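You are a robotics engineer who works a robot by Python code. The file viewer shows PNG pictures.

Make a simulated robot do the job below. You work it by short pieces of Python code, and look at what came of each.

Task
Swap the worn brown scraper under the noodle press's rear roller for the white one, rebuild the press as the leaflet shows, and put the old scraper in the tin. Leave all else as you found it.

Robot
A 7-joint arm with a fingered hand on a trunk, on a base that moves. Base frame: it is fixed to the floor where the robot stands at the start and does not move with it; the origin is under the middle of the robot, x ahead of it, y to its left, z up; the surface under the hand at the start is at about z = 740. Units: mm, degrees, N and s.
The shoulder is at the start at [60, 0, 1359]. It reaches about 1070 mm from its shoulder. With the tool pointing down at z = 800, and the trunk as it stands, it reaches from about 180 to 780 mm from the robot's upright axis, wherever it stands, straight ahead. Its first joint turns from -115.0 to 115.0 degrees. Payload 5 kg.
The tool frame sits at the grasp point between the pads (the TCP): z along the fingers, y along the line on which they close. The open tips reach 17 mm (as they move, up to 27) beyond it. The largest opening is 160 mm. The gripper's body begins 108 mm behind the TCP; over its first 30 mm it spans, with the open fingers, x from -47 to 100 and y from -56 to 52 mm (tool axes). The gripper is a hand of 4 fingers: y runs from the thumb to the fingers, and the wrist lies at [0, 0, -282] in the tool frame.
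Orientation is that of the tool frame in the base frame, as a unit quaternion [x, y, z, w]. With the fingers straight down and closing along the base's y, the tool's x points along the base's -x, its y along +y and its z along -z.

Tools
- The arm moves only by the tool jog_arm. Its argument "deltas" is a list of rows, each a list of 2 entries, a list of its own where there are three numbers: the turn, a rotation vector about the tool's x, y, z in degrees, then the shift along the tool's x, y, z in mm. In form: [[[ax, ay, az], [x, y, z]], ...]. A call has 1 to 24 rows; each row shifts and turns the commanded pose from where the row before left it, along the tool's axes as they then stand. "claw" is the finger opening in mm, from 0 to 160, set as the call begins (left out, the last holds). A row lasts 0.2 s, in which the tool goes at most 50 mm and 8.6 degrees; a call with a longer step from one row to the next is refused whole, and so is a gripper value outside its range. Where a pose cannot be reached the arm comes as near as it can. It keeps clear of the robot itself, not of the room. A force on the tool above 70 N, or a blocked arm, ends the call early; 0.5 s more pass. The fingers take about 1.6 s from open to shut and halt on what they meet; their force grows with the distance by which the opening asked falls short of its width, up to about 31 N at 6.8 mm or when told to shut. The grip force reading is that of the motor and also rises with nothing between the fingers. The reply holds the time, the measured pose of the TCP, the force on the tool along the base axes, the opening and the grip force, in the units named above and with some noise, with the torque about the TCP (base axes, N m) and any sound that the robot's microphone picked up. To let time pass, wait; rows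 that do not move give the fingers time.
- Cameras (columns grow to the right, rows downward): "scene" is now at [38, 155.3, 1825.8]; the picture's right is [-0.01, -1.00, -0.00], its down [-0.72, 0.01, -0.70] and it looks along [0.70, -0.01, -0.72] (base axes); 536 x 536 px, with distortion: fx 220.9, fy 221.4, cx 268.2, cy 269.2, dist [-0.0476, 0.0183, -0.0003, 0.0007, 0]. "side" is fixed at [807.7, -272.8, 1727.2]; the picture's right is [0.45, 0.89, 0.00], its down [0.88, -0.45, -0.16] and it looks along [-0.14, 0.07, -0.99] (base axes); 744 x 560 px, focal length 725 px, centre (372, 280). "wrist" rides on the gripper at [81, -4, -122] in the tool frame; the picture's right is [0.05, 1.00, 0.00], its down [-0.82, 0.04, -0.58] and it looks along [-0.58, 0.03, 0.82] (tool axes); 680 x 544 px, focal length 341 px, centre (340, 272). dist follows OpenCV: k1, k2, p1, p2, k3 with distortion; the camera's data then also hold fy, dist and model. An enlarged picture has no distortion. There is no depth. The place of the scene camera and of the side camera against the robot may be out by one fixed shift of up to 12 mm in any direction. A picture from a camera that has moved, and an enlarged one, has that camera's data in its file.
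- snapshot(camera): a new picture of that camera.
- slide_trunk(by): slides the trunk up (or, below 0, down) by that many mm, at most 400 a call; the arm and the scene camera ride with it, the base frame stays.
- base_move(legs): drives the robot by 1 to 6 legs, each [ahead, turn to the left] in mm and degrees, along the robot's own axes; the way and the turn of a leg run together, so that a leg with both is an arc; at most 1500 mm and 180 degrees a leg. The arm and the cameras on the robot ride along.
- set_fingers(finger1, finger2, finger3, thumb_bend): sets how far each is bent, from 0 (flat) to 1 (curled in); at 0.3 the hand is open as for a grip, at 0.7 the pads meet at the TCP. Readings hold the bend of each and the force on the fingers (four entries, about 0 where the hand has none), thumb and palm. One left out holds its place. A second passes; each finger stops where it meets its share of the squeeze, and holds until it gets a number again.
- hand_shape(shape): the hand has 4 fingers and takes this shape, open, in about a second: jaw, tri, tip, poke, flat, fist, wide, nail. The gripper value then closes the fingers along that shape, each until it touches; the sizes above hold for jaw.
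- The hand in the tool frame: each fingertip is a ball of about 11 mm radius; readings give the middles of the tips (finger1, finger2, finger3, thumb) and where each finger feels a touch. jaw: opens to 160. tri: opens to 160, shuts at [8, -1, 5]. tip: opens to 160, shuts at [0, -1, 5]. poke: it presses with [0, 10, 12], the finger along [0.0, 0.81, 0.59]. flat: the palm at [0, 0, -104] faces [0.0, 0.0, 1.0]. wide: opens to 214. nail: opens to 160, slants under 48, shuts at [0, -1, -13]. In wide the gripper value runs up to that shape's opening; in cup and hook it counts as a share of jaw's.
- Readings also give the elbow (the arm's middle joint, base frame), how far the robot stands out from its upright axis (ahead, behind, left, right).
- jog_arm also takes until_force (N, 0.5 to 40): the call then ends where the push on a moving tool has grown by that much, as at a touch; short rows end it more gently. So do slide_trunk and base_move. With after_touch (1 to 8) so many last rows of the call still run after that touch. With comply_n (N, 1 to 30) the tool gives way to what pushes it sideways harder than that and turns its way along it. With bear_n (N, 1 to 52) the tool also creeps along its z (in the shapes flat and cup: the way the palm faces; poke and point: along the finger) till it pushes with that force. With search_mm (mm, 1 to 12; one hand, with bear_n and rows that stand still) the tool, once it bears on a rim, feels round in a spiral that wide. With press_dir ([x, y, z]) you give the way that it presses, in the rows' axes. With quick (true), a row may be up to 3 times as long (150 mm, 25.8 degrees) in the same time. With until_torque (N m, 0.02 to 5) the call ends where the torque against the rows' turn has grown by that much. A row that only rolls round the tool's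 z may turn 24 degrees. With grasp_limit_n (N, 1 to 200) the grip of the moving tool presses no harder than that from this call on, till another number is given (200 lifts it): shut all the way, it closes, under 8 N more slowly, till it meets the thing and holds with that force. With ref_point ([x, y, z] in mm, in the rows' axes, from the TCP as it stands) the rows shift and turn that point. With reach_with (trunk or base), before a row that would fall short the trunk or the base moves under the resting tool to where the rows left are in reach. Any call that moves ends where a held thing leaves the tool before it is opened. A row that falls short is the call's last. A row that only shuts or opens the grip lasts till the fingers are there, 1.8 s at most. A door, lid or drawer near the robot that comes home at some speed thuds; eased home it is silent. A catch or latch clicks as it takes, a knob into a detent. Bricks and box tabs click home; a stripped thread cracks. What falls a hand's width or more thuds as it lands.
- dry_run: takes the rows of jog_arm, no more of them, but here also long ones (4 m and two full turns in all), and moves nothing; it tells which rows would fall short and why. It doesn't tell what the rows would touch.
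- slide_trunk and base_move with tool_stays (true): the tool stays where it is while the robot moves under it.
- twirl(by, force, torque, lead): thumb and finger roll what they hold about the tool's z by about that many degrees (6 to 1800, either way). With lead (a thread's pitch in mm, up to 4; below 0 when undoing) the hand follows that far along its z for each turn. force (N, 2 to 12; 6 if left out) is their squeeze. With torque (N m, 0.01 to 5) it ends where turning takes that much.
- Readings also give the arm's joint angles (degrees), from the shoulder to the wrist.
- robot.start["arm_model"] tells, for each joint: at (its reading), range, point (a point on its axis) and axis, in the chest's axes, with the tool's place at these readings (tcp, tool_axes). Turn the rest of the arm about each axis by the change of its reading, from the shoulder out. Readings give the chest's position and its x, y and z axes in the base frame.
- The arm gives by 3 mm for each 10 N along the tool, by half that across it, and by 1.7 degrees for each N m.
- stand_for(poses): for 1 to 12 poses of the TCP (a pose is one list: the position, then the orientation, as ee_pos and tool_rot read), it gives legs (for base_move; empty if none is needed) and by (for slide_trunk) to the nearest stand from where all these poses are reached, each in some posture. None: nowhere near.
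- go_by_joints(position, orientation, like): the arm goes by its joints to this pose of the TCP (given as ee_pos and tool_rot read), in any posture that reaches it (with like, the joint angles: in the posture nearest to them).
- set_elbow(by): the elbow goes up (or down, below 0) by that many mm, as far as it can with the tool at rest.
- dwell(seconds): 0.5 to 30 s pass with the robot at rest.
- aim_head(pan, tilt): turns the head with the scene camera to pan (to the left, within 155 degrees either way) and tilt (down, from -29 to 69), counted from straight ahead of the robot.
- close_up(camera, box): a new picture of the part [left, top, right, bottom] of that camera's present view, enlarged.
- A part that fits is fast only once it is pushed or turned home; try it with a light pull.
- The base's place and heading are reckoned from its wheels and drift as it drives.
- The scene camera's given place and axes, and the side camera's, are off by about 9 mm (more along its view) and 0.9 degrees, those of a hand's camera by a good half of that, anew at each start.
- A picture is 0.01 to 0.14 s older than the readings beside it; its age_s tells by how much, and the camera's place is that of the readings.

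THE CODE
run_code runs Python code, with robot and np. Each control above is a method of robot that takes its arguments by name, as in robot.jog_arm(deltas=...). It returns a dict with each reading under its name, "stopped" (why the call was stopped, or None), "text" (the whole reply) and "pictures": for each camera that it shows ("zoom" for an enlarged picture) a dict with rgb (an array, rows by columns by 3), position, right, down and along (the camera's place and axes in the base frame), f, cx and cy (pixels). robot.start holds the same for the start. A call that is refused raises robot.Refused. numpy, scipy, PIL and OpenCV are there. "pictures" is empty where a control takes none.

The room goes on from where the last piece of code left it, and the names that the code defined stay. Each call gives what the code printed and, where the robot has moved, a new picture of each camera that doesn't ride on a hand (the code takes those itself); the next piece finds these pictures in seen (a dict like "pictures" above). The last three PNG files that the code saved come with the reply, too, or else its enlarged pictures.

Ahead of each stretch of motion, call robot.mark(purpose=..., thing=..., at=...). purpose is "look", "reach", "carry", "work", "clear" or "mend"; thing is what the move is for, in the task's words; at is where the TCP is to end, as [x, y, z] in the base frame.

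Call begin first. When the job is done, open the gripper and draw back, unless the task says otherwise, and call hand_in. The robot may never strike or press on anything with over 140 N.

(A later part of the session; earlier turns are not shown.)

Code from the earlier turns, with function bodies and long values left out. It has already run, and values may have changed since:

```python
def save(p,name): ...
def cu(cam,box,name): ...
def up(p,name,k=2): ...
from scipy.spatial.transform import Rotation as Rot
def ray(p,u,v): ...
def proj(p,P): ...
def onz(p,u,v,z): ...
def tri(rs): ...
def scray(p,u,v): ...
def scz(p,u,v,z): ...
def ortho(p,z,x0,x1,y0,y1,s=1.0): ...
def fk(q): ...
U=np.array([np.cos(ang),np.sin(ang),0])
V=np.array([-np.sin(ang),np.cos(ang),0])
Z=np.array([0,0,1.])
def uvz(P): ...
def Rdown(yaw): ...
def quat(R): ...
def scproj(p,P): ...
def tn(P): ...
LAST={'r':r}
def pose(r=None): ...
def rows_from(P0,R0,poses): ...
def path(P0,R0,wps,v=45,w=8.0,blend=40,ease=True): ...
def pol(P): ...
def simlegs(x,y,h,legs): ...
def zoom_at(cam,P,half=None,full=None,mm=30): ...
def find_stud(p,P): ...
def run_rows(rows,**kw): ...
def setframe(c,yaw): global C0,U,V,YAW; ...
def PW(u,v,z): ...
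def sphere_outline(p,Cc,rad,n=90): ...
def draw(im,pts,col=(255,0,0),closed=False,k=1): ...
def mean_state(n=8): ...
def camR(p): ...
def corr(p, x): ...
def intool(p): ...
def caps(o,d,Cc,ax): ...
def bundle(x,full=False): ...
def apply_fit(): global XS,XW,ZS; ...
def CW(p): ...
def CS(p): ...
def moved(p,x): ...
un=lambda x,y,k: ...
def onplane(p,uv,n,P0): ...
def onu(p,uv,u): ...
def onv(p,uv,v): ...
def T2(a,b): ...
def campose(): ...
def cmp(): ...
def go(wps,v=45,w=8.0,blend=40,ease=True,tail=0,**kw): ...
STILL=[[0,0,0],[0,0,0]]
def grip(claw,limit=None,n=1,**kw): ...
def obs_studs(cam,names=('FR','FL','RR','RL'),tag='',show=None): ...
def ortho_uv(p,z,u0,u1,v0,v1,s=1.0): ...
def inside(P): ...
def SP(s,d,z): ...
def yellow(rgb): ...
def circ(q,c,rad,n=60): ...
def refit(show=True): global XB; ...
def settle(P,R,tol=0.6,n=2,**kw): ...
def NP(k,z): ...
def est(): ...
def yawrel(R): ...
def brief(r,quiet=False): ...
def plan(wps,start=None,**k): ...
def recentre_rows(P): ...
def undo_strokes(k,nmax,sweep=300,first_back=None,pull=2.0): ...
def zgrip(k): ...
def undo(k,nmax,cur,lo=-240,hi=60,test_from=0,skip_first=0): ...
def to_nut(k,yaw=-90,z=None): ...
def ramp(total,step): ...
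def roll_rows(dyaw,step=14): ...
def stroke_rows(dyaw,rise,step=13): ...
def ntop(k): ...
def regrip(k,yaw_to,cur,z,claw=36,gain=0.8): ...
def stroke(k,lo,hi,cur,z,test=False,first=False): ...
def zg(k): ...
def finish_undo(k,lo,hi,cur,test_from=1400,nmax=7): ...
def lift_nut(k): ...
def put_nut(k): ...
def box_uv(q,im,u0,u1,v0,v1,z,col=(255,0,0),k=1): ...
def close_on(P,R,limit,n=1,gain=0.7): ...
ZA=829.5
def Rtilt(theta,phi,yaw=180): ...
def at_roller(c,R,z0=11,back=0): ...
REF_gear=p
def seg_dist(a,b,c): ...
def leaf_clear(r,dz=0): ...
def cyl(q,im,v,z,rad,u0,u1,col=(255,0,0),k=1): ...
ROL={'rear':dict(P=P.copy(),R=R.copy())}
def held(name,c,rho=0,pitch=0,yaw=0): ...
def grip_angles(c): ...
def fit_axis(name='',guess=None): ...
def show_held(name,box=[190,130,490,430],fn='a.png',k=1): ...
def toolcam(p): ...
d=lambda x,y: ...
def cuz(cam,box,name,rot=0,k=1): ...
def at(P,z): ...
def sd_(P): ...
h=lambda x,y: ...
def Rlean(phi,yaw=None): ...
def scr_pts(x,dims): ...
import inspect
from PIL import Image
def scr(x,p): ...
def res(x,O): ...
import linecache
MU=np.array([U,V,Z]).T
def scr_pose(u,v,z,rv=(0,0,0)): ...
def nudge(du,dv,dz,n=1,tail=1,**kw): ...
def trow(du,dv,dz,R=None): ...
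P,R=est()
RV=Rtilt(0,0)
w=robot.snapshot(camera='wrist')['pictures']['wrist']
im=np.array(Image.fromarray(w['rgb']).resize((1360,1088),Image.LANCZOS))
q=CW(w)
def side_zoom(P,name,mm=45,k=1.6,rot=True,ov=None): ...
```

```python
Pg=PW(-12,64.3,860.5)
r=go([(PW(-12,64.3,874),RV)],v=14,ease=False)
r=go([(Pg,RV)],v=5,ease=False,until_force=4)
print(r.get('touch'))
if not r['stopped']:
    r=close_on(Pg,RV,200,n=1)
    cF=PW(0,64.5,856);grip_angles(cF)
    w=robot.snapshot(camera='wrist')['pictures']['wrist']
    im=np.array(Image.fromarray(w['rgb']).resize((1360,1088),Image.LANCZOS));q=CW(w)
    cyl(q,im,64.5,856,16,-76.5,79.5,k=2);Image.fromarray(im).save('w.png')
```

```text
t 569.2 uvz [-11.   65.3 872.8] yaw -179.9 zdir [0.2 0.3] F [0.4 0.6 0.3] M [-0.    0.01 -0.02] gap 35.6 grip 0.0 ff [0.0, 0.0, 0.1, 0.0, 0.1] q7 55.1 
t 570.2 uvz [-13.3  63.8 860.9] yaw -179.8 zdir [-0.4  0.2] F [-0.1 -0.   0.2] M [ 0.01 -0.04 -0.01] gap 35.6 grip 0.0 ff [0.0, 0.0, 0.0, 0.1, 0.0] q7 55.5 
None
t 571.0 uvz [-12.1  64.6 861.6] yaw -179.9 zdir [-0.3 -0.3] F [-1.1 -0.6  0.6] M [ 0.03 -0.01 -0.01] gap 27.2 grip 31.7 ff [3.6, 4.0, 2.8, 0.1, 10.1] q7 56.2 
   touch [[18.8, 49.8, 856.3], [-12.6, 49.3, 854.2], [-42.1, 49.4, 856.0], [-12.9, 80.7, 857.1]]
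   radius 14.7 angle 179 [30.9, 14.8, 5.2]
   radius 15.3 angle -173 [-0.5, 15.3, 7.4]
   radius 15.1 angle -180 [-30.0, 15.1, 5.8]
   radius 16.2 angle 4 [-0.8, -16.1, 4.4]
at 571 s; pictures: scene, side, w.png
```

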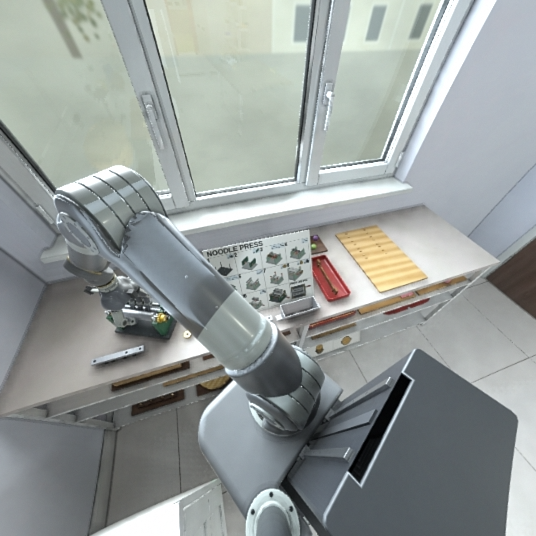

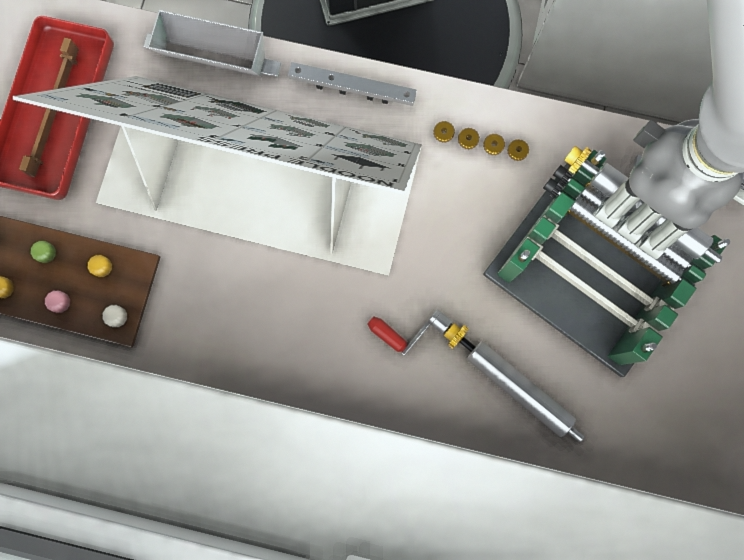

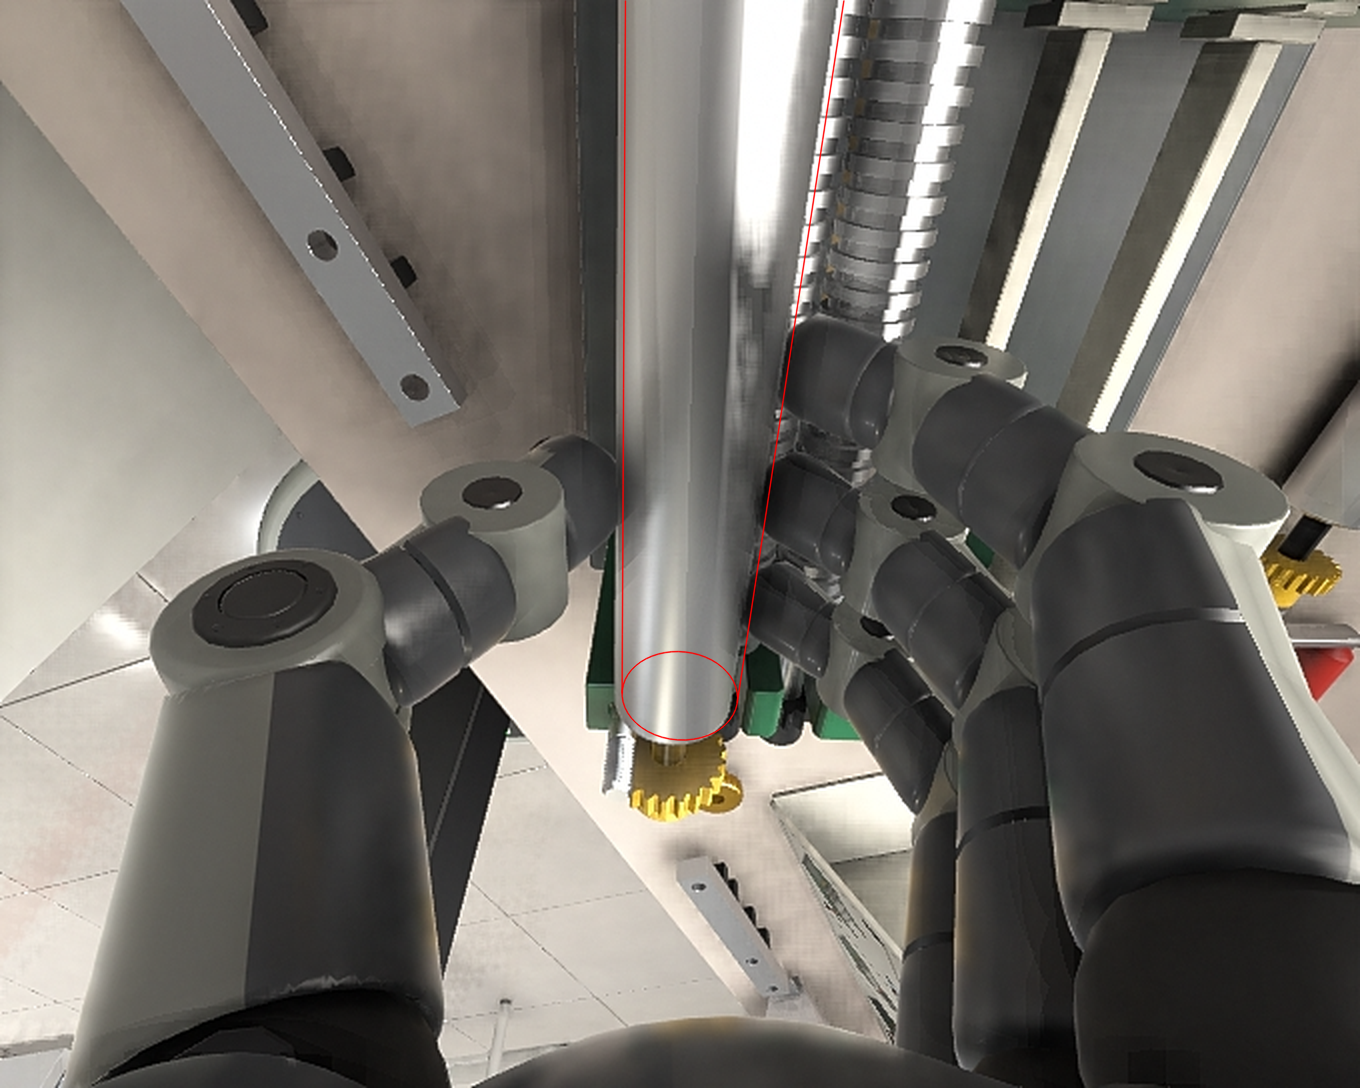

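```python
r=grip(0,n=2)
P,R=est();cF=PW(0,65.2,856)
ROL['front2']=dict(P=P,R=R,c=cF,pic=CW(robot.snapshot(camera='wrist')['pictures']['wrist']))
robot.mark(purpose='carry',thing='front roller',at=held('front2',PW(0,-13,ZA),-27)[0].tolist())
wps=[held('front2',PW(0,65,874),0),held('front2',PW(0,20,879),-16),held('front2',PW(0,-13,874),-27)]
r=go(wps,v=12,w=3.5,blend=8,tail=1)
P,R=est();g=ROL['front2'];cc=P+R@g['R'].T@(g['c']-g['P']);print(uvz(cc));grip_angles(cc)
show_held('front2',box=[190,0,530,440],k=1.5)
sa=side_zoom(PW(-95,-13,862),'sa.png');sb=side_zoom(PW(85,-13,862),'sb.png')
```

```text
t 571.9 uvz [-12.1  64.8 860.4] yaw -179.8 zdir [-0.3 -0.3] F [ 0.  -0.2 -0.1] M [ 0.01  0.02 -0.01] gap 27.4 grip 30.5 ff [9.4, 9.8, 8.8, 0.0, 28.1] q7 56.2 
t 574.6 uvz [-12.7 -15.2 878.9] yaw 179.9 zdir [ 0.1 26.7] F [ 0.2  0.5 -4.5] M [-0.01  0.04  0.01] gap 27.4 grip 31.0 ff [10.0, 10.5, 9.4, 0.1, 27.6] q7 22.2 
[ -0.57 -12.95 875.24]
   radius 16.2 angle -147 [30.2, 15.6, 6.1]
   radius 16.6 angle -147 [-0.5, 16.1, 6.0]
   radius 15.5 angle -144 [-29.6, 15.0, 6.7]
   radius 15.3 angle 31 [0.9, -15.7, 3.1]
at 575 s; pictures: scene, side, a.png, sa.png, sb.png
```

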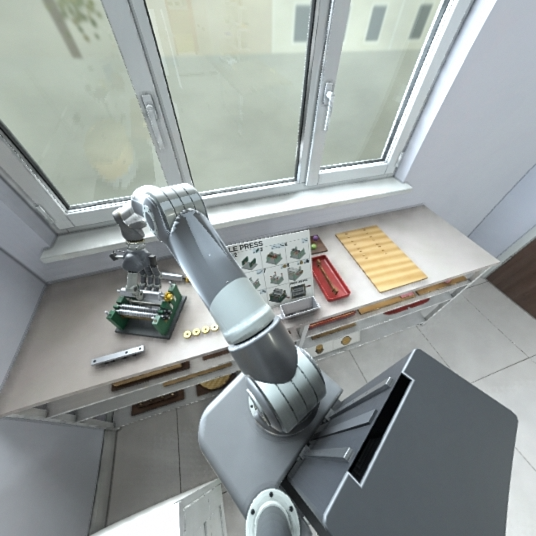

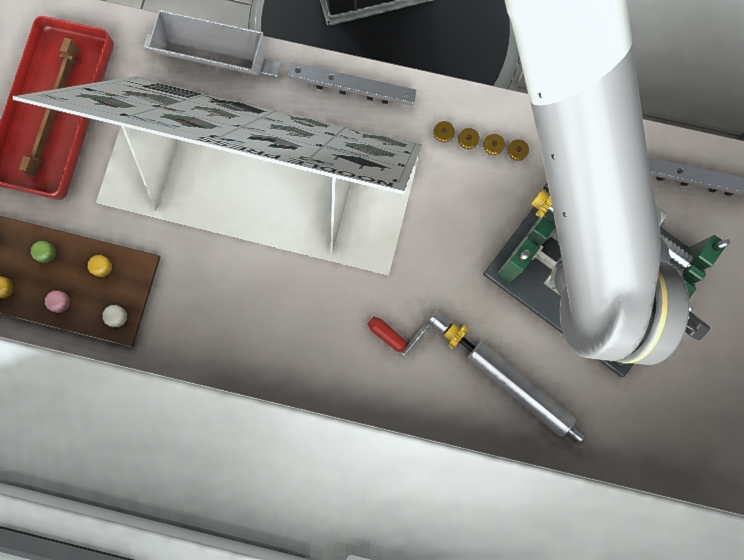

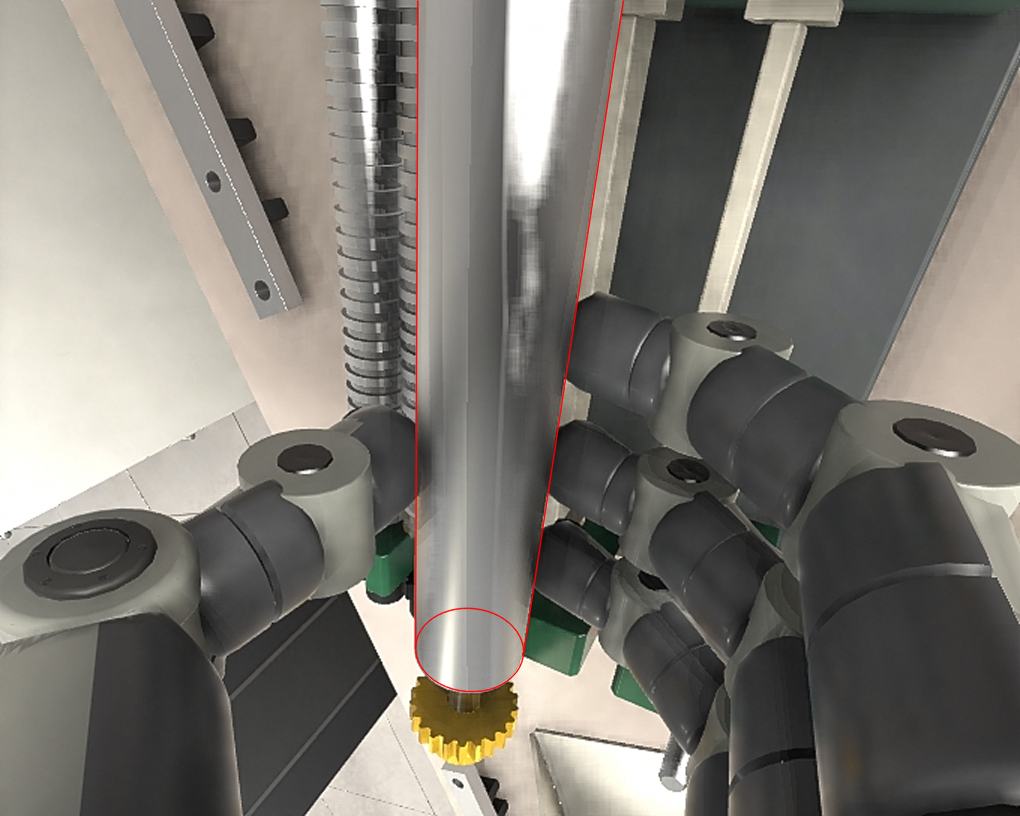

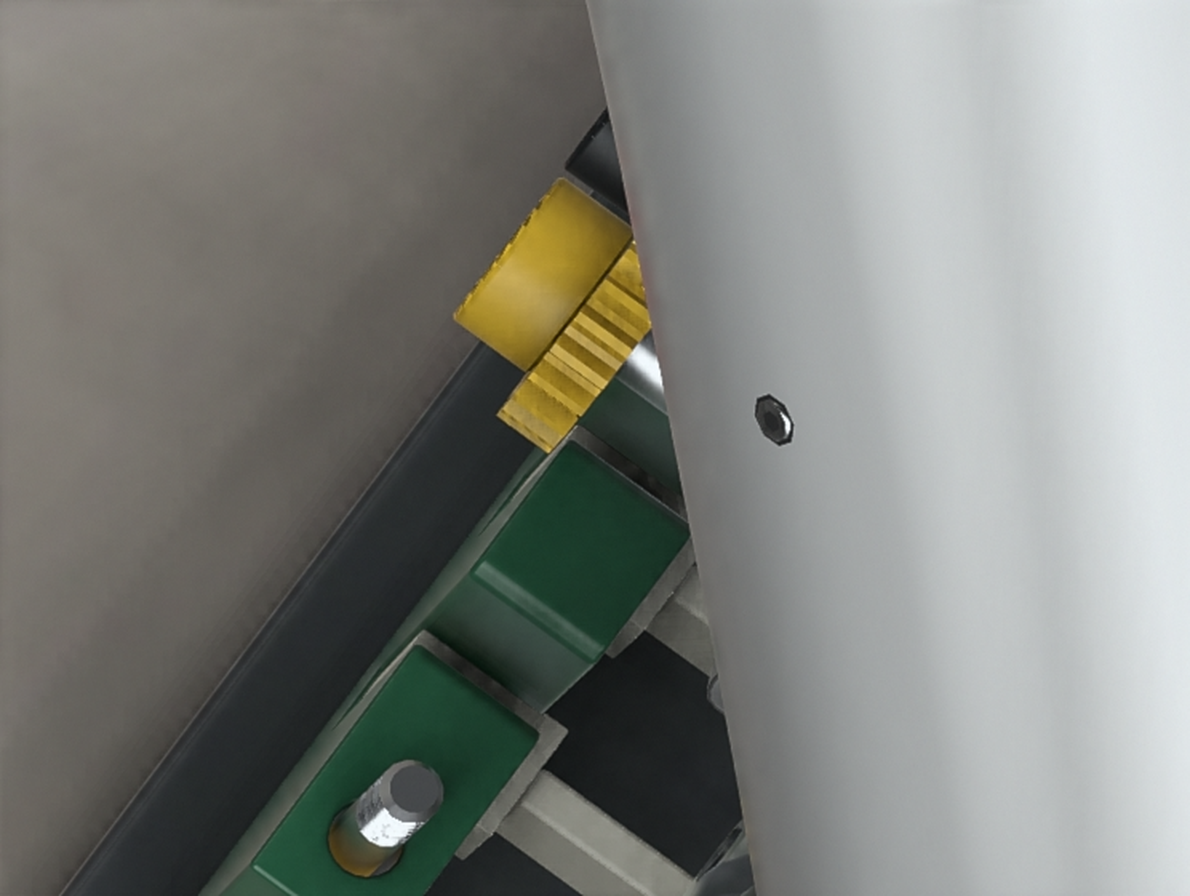

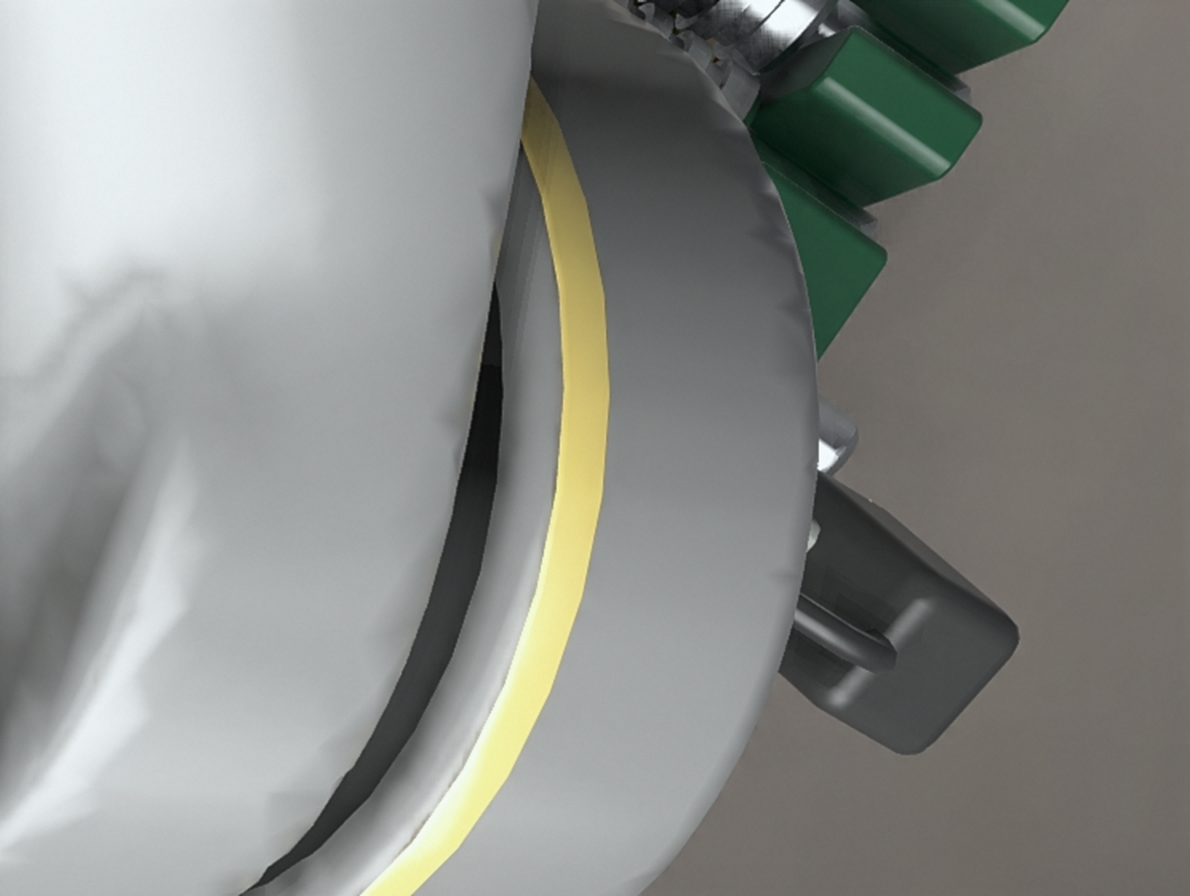

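```python
q=CS(sa);f16=lambda x,y:((x+0.5)/1.6-0.5,(y+0.5)/1.6-0.5)
for nm,pt,z in (('gear inner rear',(549,452),869),('gear outer rear',(498,413),869),('gear inner top',(636,345),893),('hub rear',(455,318),871),('plate',(474,566),851.3),('plate',(570,440),851.3),('plate',(420,645),851.3),('plate',(255,865),851.3),('plate in',(690,527),851.3),('shaft rear',(617,378),873.5)):
    print(nm,np.round(uvz(onz(q,*f16(*pt),z)),1))
q=CS(REF_gear)
for nm,pt,z in (('ref gear inner rear',(760,629),823),('ref gear outer rear',(710,594),823),('ref plate',(700,758),851.3),('ref plate',(857,538),851.3),('hub',(668,503),825.5)):
    print(nm,np.round(uvz(onz(q,*f16(*pt),z)),1))
```

```text
gear inner rear [-101.2  -28.8  869. ]
gear outer rear [-109.2  -28.6  869. ]
gear inner top [-101.2  -19.6  893. ]
hub rear [-120.7  -22.5  871. ]
plate [-99.6 -40.7 851.3]
plate [-99.5 -19.7 851.3]
plate [-99.1 -53.4 851.3]
plate [-99.  -89.5 851.3]
plate in [-80.6 -19.7 851.3]
shaft rear [-100.1  -17.4  873.5]
ref gear inner rear [-101.2  -63.1  823. ]
ref gear outer rear [-109.2  -63.3  823. ]
ref plate [-98.2 -89.7 851.3]
ref plate [-99.  -54.  851.3]
hub [-120.9  -57.4  825.5]
at 575 s; pictures: none, as the robot has not moved
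```

```python
def held_c(name):
    P,R=est();g=ROL[name];return P+R@g['R'].T@(g['c']-g['P'])
P,R=est()
rows=[trow(0,-0.2,-3,R)]+[trow(0,0,-5,R)]*6+[trow(0,0,-3,R)]*5
r=brief(robot.jog_arm(deltas=rows,until_force=4))
print(uvz(held_c('front2')));grip_angles(held_c('front2'))
show_held('front2',box=[190,0,530,440],k=1.5)
sa=side_zoom(PW(-95,-13,850),'sa.png')
```

```text
t 577.6 uvz [-11.3 -15.5 836.8] yaw 179.9 zdir [ 0.  26.7] F [ 0.5 -0.9 -3.2] M [0.03 0.04 0.05] gap 26.9 grip 31.2 ff [10.1, 10.6, 10.2, 0.0, 30.1] q7 23.4 STOP stopped in row 12: the force on the tool changed by as much as was ask
[  0.81 -13.22 833.18]
   radius 15.5 angle -147 [30.3, 14.9, 6.0]
   radius 16.1 angle -148 [0.1, 15.6, 5.9]
   radius 17.1 angle -150 [-30.1, 16.7, 5.3]
   radius 15.1 angle 25 [-0.1, -15.5, 4.7]
at 578 s; pictures: scene, side, a.png, sa.png
```

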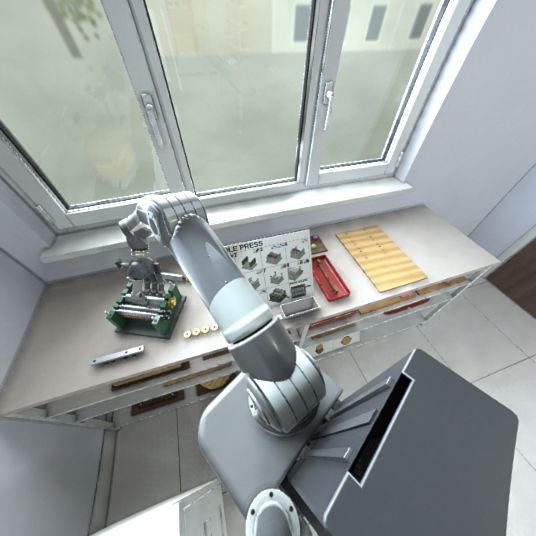

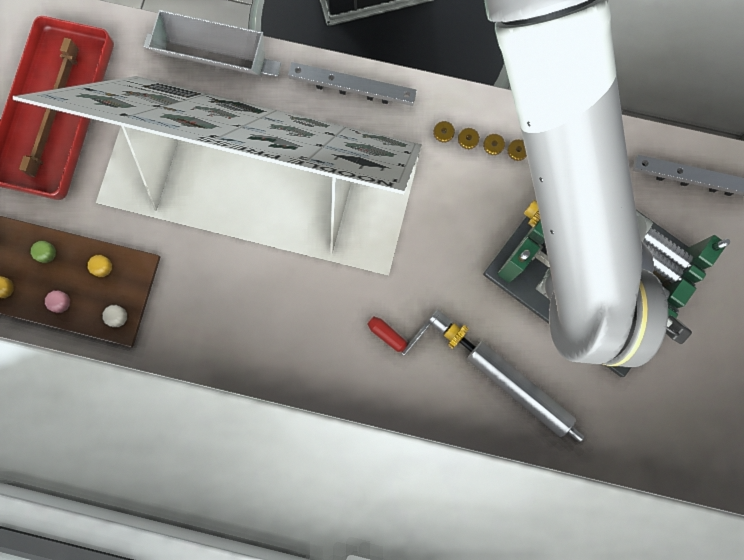

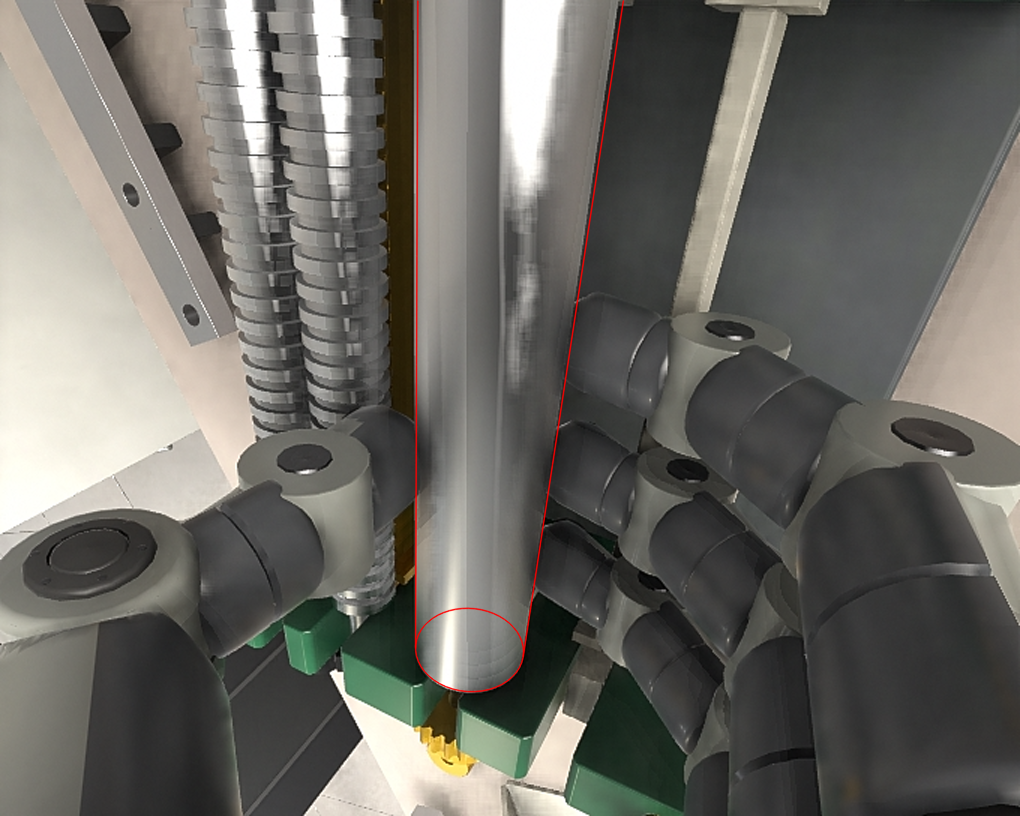

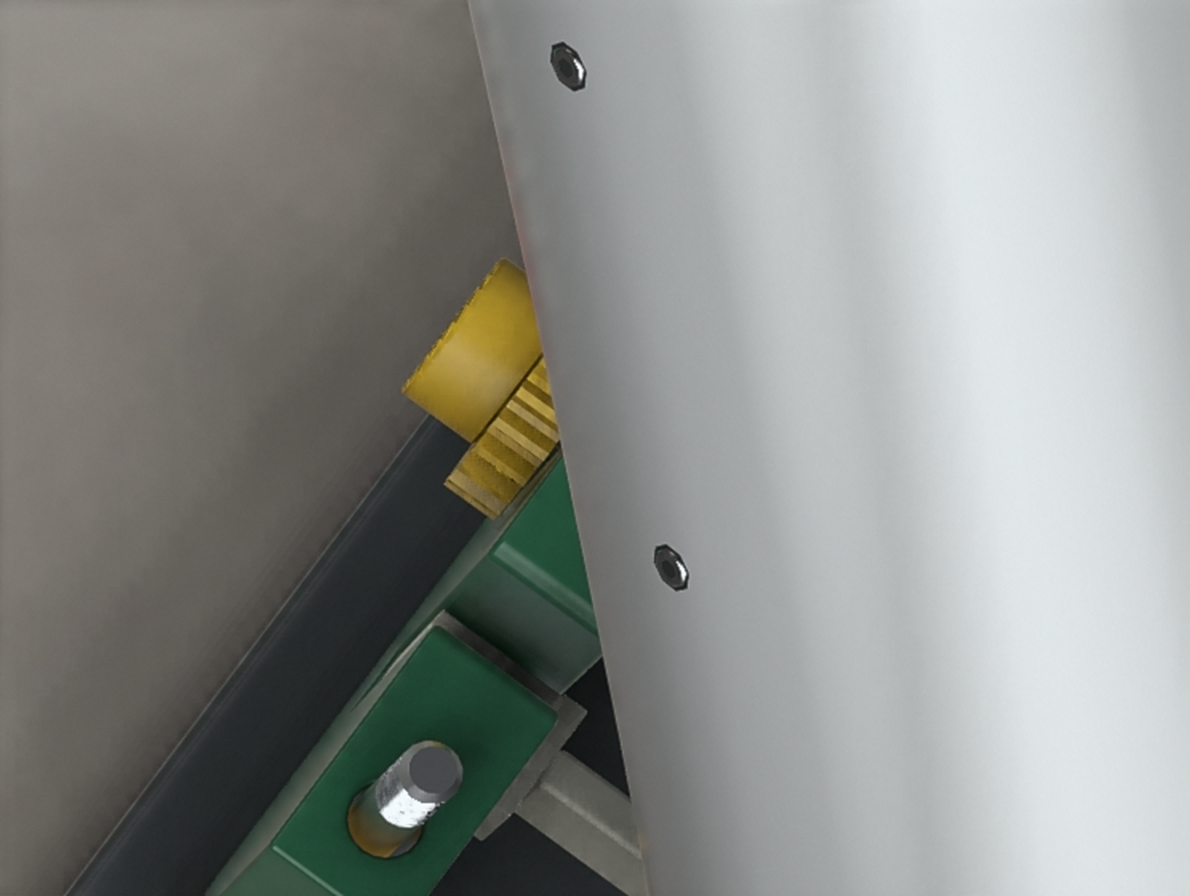

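```python
robot.mark(purpose='clear',thing='front roller',at=(LAST['P']-LAST['R'][:,2]*45).tolist())
r=brief(robot.jog_arm(deltas=[[[0,0,0],[0,0,-0.8]],STILL,[[0,0,0],[0,0,-1.5]],[[0,0,0],[0,0,-3]],[[0,0,0],[0,0,-8]],[[0,0,0],[0,0,-14]],[[0,0,0],[0,0,-14]]],claw=33))
w=robot.snapshot(camera='wrist')['pictures']['wrist']
im=np.array(Image.fromarray(w['rgb']).resize((1360,1088),Image.LANCZOS));q=CW(w)
cyl(q,im,-13,ZA,16,-76.5,79.5,k=2);Image.fromarray(im).save('w.png')
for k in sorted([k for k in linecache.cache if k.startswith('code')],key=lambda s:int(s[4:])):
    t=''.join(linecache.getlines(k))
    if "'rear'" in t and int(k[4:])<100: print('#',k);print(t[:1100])
```

```text
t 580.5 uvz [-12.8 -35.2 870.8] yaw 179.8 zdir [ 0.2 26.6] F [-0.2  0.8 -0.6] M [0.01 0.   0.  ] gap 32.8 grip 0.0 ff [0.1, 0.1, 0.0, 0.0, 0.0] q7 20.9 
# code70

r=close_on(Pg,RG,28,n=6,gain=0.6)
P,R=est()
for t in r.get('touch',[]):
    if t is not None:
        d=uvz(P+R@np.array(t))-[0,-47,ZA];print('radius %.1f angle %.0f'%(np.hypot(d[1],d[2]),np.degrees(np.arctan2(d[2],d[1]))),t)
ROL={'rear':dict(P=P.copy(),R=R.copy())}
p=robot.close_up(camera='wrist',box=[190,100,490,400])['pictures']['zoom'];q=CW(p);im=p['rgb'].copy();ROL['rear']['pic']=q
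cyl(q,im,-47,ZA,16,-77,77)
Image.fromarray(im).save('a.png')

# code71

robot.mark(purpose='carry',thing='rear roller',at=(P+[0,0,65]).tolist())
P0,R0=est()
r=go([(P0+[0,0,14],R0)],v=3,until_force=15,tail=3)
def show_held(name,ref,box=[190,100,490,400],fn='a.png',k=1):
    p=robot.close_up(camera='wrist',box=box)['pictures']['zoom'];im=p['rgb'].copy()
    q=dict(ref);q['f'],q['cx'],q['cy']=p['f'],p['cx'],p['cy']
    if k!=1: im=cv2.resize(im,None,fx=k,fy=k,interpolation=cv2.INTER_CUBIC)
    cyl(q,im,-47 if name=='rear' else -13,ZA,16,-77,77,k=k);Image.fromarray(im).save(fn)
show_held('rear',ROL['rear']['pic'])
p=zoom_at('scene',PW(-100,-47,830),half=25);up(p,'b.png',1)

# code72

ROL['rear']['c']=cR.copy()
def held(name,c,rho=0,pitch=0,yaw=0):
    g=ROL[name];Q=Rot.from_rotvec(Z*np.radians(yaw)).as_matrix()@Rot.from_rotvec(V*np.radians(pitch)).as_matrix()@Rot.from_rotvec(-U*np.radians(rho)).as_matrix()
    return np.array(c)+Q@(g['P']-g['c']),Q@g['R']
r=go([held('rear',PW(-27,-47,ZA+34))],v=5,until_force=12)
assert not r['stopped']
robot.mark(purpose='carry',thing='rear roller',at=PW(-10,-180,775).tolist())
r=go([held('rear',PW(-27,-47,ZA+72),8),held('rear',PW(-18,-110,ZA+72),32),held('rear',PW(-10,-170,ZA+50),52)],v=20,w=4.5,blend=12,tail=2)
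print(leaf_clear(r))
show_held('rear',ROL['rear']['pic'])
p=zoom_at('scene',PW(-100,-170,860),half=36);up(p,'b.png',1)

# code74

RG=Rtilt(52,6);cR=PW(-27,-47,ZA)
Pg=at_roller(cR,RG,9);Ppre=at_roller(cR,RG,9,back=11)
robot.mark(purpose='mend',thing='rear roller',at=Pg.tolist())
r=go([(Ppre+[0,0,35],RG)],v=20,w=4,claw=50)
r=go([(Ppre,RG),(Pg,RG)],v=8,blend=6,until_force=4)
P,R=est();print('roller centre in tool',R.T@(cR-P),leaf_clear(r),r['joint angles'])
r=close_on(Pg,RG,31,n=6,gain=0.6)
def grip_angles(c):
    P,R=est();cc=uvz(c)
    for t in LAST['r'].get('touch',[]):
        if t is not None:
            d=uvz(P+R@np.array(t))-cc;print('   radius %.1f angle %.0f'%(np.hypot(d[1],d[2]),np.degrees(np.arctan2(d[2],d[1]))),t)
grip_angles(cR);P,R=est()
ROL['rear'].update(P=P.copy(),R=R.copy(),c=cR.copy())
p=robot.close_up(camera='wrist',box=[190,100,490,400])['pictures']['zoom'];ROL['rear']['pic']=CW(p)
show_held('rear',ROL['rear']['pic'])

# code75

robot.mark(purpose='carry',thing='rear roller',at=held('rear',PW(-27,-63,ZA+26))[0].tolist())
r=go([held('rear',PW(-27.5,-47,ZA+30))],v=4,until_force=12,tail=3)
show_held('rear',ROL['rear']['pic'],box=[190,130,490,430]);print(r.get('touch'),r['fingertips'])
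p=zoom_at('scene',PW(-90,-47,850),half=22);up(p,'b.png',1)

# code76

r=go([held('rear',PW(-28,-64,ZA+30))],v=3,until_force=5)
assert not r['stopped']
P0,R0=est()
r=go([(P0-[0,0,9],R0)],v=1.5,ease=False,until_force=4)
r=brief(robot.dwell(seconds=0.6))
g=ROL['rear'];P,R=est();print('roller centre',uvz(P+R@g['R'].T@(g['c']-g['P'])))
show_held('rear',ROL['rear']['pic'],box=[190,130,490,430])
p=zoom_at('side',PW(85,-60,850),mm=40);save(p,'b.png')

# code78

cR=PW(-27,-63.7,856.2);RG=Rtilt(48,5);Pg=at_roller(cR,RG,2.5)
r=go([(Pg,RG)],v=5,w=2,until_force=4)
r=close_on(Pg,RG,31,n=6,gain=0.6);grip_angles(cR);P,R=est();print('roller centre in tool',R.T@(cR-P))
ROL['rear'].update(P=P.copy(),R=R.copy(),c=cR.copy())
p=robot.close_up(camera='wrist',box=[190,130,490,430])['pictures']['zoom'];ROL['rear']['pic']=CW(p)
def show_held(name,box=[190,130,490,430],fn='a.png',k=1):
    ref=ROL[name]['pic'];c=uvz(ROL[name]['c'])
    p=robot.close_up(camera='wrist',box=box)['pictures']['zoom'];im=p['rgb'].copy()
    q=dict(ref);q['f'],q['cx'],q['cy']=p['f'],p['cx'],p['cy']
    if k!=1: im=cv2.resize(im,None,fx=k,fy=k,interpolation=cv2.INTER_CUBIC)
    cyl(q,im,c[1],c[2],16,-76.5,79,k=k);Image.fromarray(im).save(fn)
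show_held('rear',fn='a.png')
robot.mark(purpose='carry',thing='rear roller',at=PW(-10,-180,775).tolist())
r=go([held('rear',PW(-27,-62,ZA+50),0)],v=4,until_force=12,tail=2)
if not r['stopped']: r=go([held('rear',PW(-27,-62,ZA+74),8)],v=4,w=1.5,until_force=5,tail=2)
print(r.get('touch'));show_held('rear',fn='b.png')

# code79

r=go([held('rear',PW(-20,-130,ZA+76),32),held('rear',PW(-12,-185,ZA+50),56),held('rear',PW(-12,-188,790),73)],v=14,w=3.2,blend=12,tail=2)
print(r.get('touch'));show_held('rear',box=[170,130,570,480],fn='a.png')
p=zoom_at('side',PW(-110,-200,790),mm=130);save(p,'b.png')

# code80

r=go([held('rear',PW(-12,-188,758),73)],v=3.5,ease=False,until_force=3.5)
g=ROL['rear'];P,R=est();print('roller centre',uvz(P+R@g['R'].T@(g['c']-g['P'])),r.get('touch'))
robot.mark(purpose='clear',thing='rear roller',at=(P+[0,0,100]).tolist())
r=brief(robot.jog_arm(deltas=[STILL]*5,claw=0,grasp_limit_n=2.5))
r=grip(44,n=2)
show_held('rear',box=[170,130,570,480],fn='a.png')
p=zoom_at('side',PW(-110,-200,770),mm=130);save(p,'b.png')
at 581 s; pictures: scene, side, w.png
```

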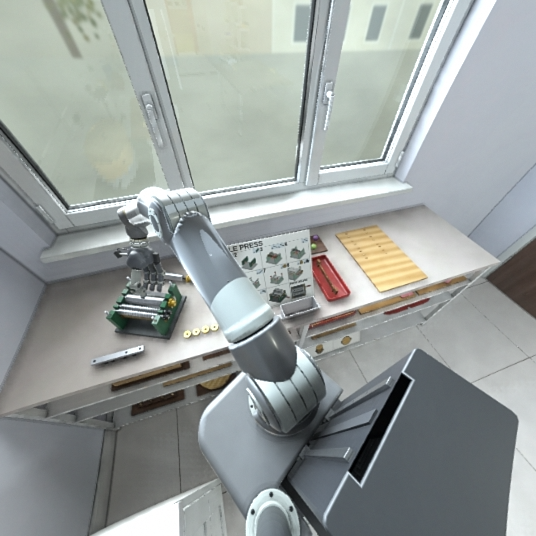

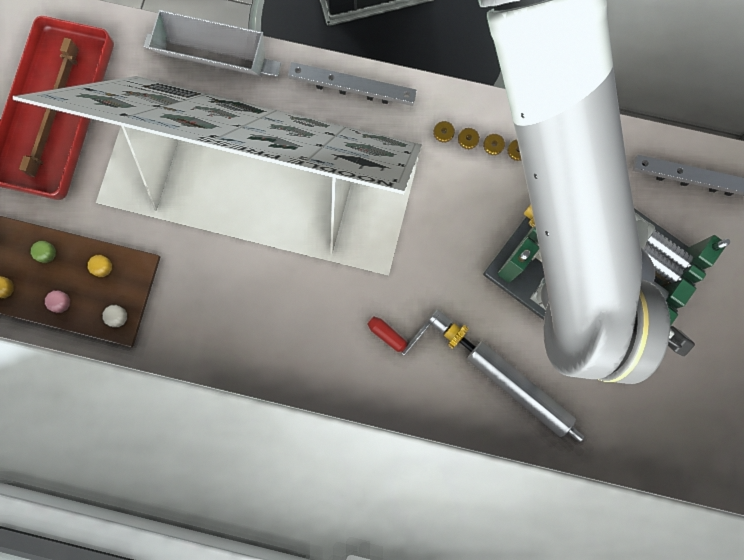

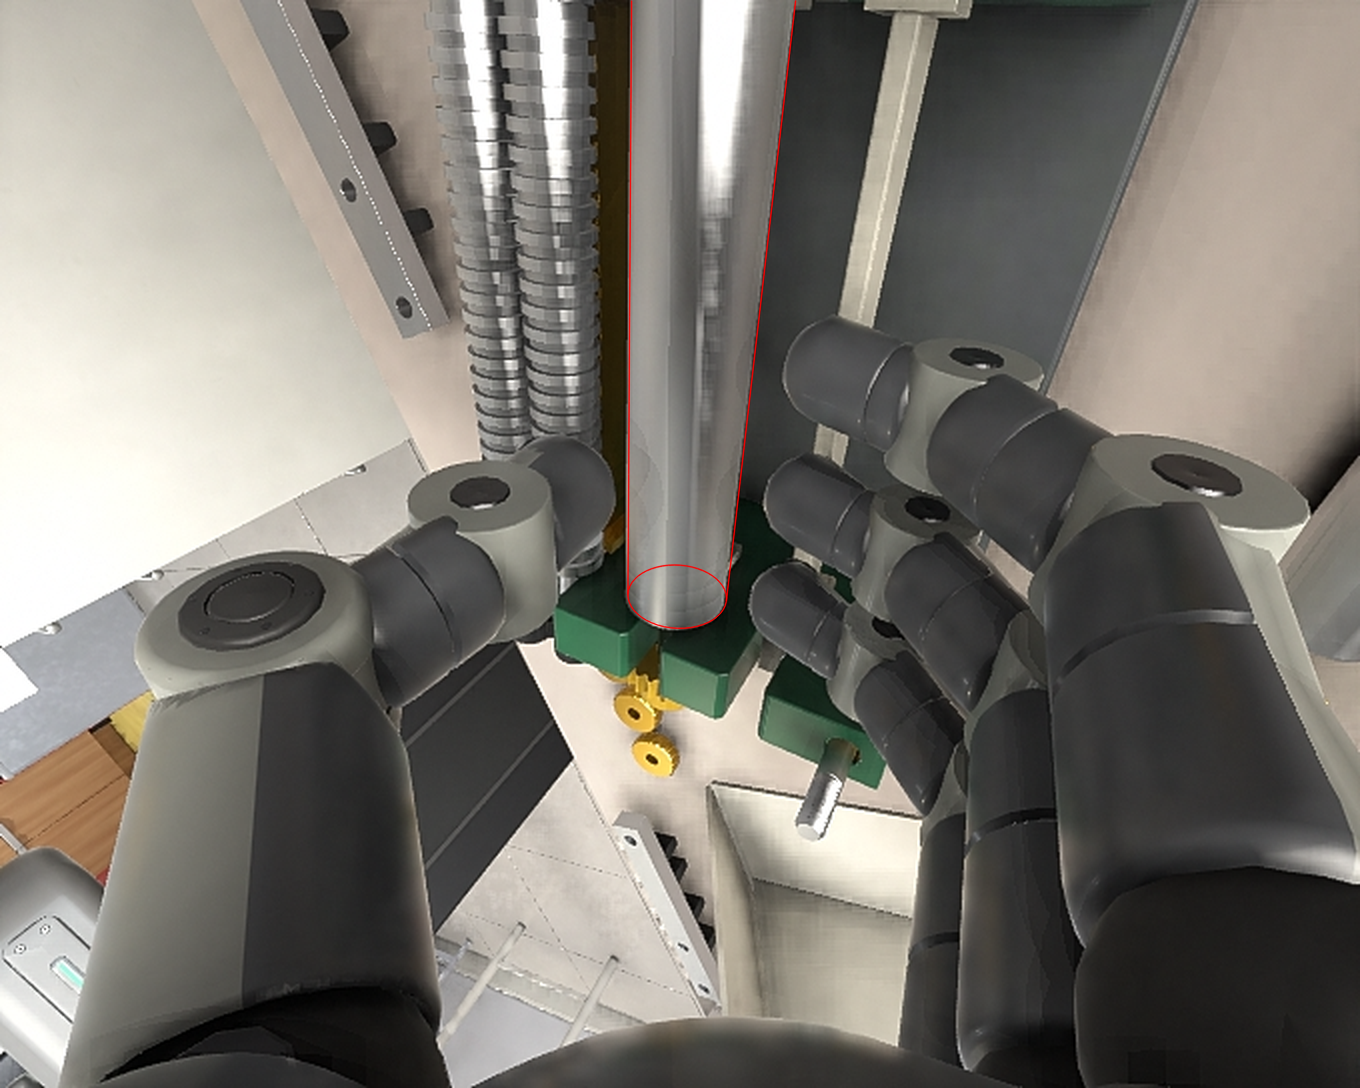

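```python
def ov(q,im,k): cyl(q,im,-187,757.5,16,-62,95,k=k)
ra=side_zoom(PW(-95,-200,757),'sa.png',mm=80,ov=ov);rb=side_zoom(PW(70,-187,757),'sb.png',mm=70,ov=ov)
print(LAST['r']['joint angles'],LAST['r']['elbow'],[k for k in LAST['r']]);print(LAST['r'].get('chest'))
```

```text
[9.3, 58.3, 12.7, 64.2, -16.2, 89.7, 20.9] [491.6, -17.3, 1291.9] ['stopped', 'text', 'time', 'ee_pos', 'tool_rot', 'contact_force', 'wrist_torque', 'finger_gap', 'finger_force', 'shape', 'bend', 'finger forces', 'fingertips', 'joint angles', 'elbow', "joints allow a turn about the tool's z of", 'trunk travel left (down, up)', 'robot x, y, heading', 'stands out', 'chest position', 'chest axes', 'head pan, tilt', 'stops so far', 'pictures']
None
at 581 s; pictures: sa.png, sb.png
```

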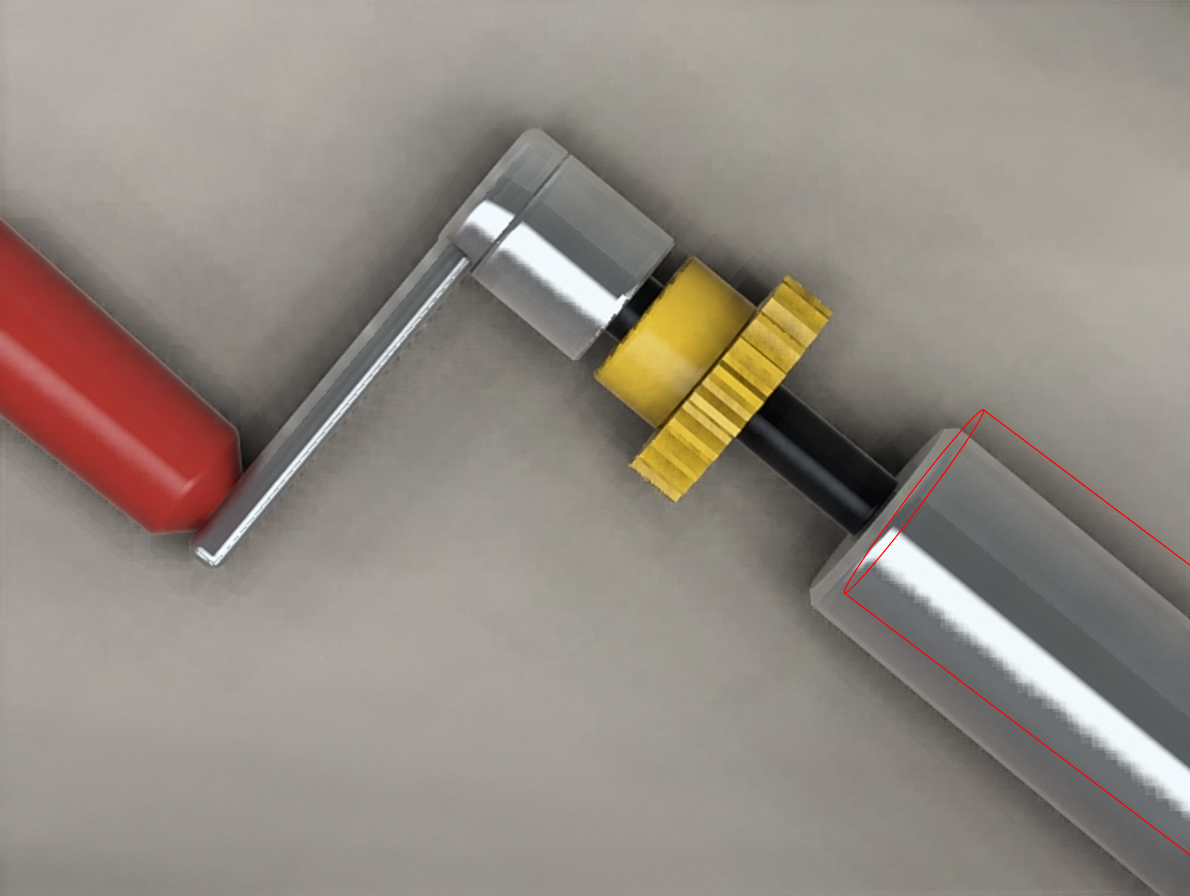

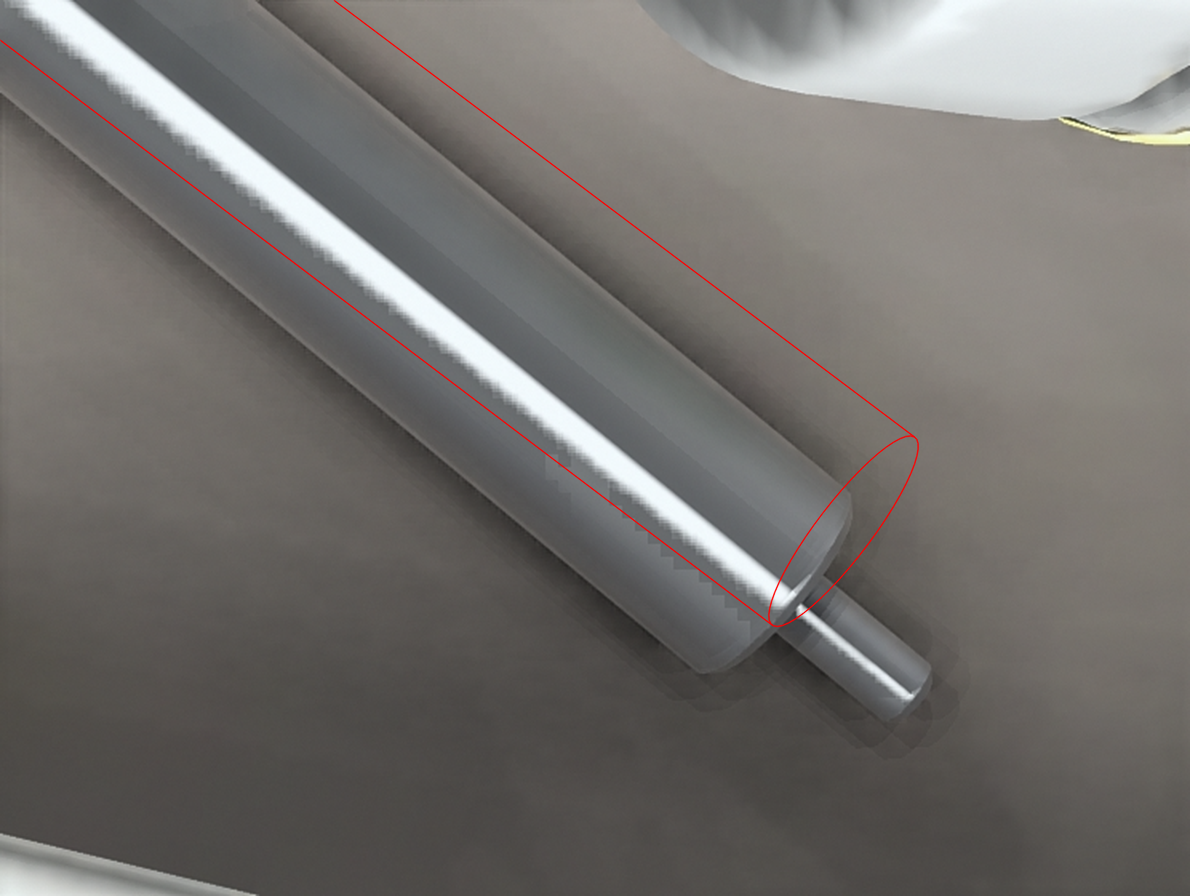

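```python
qA,qB=CS(ra),CS(rb)
g_=lambda q,pt,z:uvz(onz(q,*f16(*pt),z))
a1=(g_(qA,(958,429),761)+g_(qA,(811,603),756.5))/2
a2=(g_(qB,(848,493),759)+g_(qB,(700,672),754.6))/2
gi=(g_(qA,(831,314),761.7)+g_(qA,(679,502),756.7))/2
print(a1,a2,gi,np.linalg.norm(a2-a1))
yw=np.degrees(np.arctan2(a2[1]-a1[1],a2[0]-a1[0]));pit=np.degrees(np.arctan2(-2.5,180));print(yw)
ax=np.array([np.cos(np.radians(yw)),np.sin(np.radians(yw)),-2.5/180]);ax/=np.linalg.norm(ax)
# roller origin: point that is at u=0 when seated (gear inner face at -101.2)
o=gi+ax*101.2;o[2]=757.8;print('origin',o)
QR=Rot.from_rotvec(Z*np.radians(yw)).as_matrix()@Rot.from_rotvec(V*np.radians(0.8)).as_matrix()
print(MU.T@QR@U)
cG=PW(*(o-27*ax))
RG=QR@Rtilt(-25,5);Pg=at_roller(cG,RG,3.5)
print(uvz(Pg))
def dry(wps,start=None):
    P0,R0=start or est()
    r=robot.dry_run(deltas=rows_from(P0,R0,wps));print(r['text'][:700]);return r
Ri=Rtilt(48,5)
_=dry([(PW(-15,-100,905),Rtilt(5,3)),(at_roller(cG,RG,3.5,60),RG),(Pg,RG),(at_roller(PW(-27,-150,900),Rtilt(5,5),3.5),Rtilt(5,5)),(at_roller(PW(-27,-47,905),Rtilt(35,5),3.5),Rtilt(35,5)),(at_roller(PW(-27,-47,860),Ri,3.5),Ri),(at_roller(PW(-27,-47,832),Rtilt(54,5),3.5),Rtilt(54,5))])
```

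```text
[ -64.02 -191.31  758.75] [  91.76 -198.27  756.8 ] [ -87.19 -190.24  759.2 ] 155.94408001688595
-2.5572551266198738
origin [  13.9  -194.75  757.8 ]
[ 1.   -0.04 -0.01]
[ -13.26 -192.06  761.34]
every row is in reach
fingertips at the last pose, as now bent (base frame): [[818.0, 15.0, 811.0], [790.0, 4.0, 809.0], [762.0, -7.0, 808.0], [777.0, 32.0, 856.0]]
at 581 s; pictures: scene, side
```

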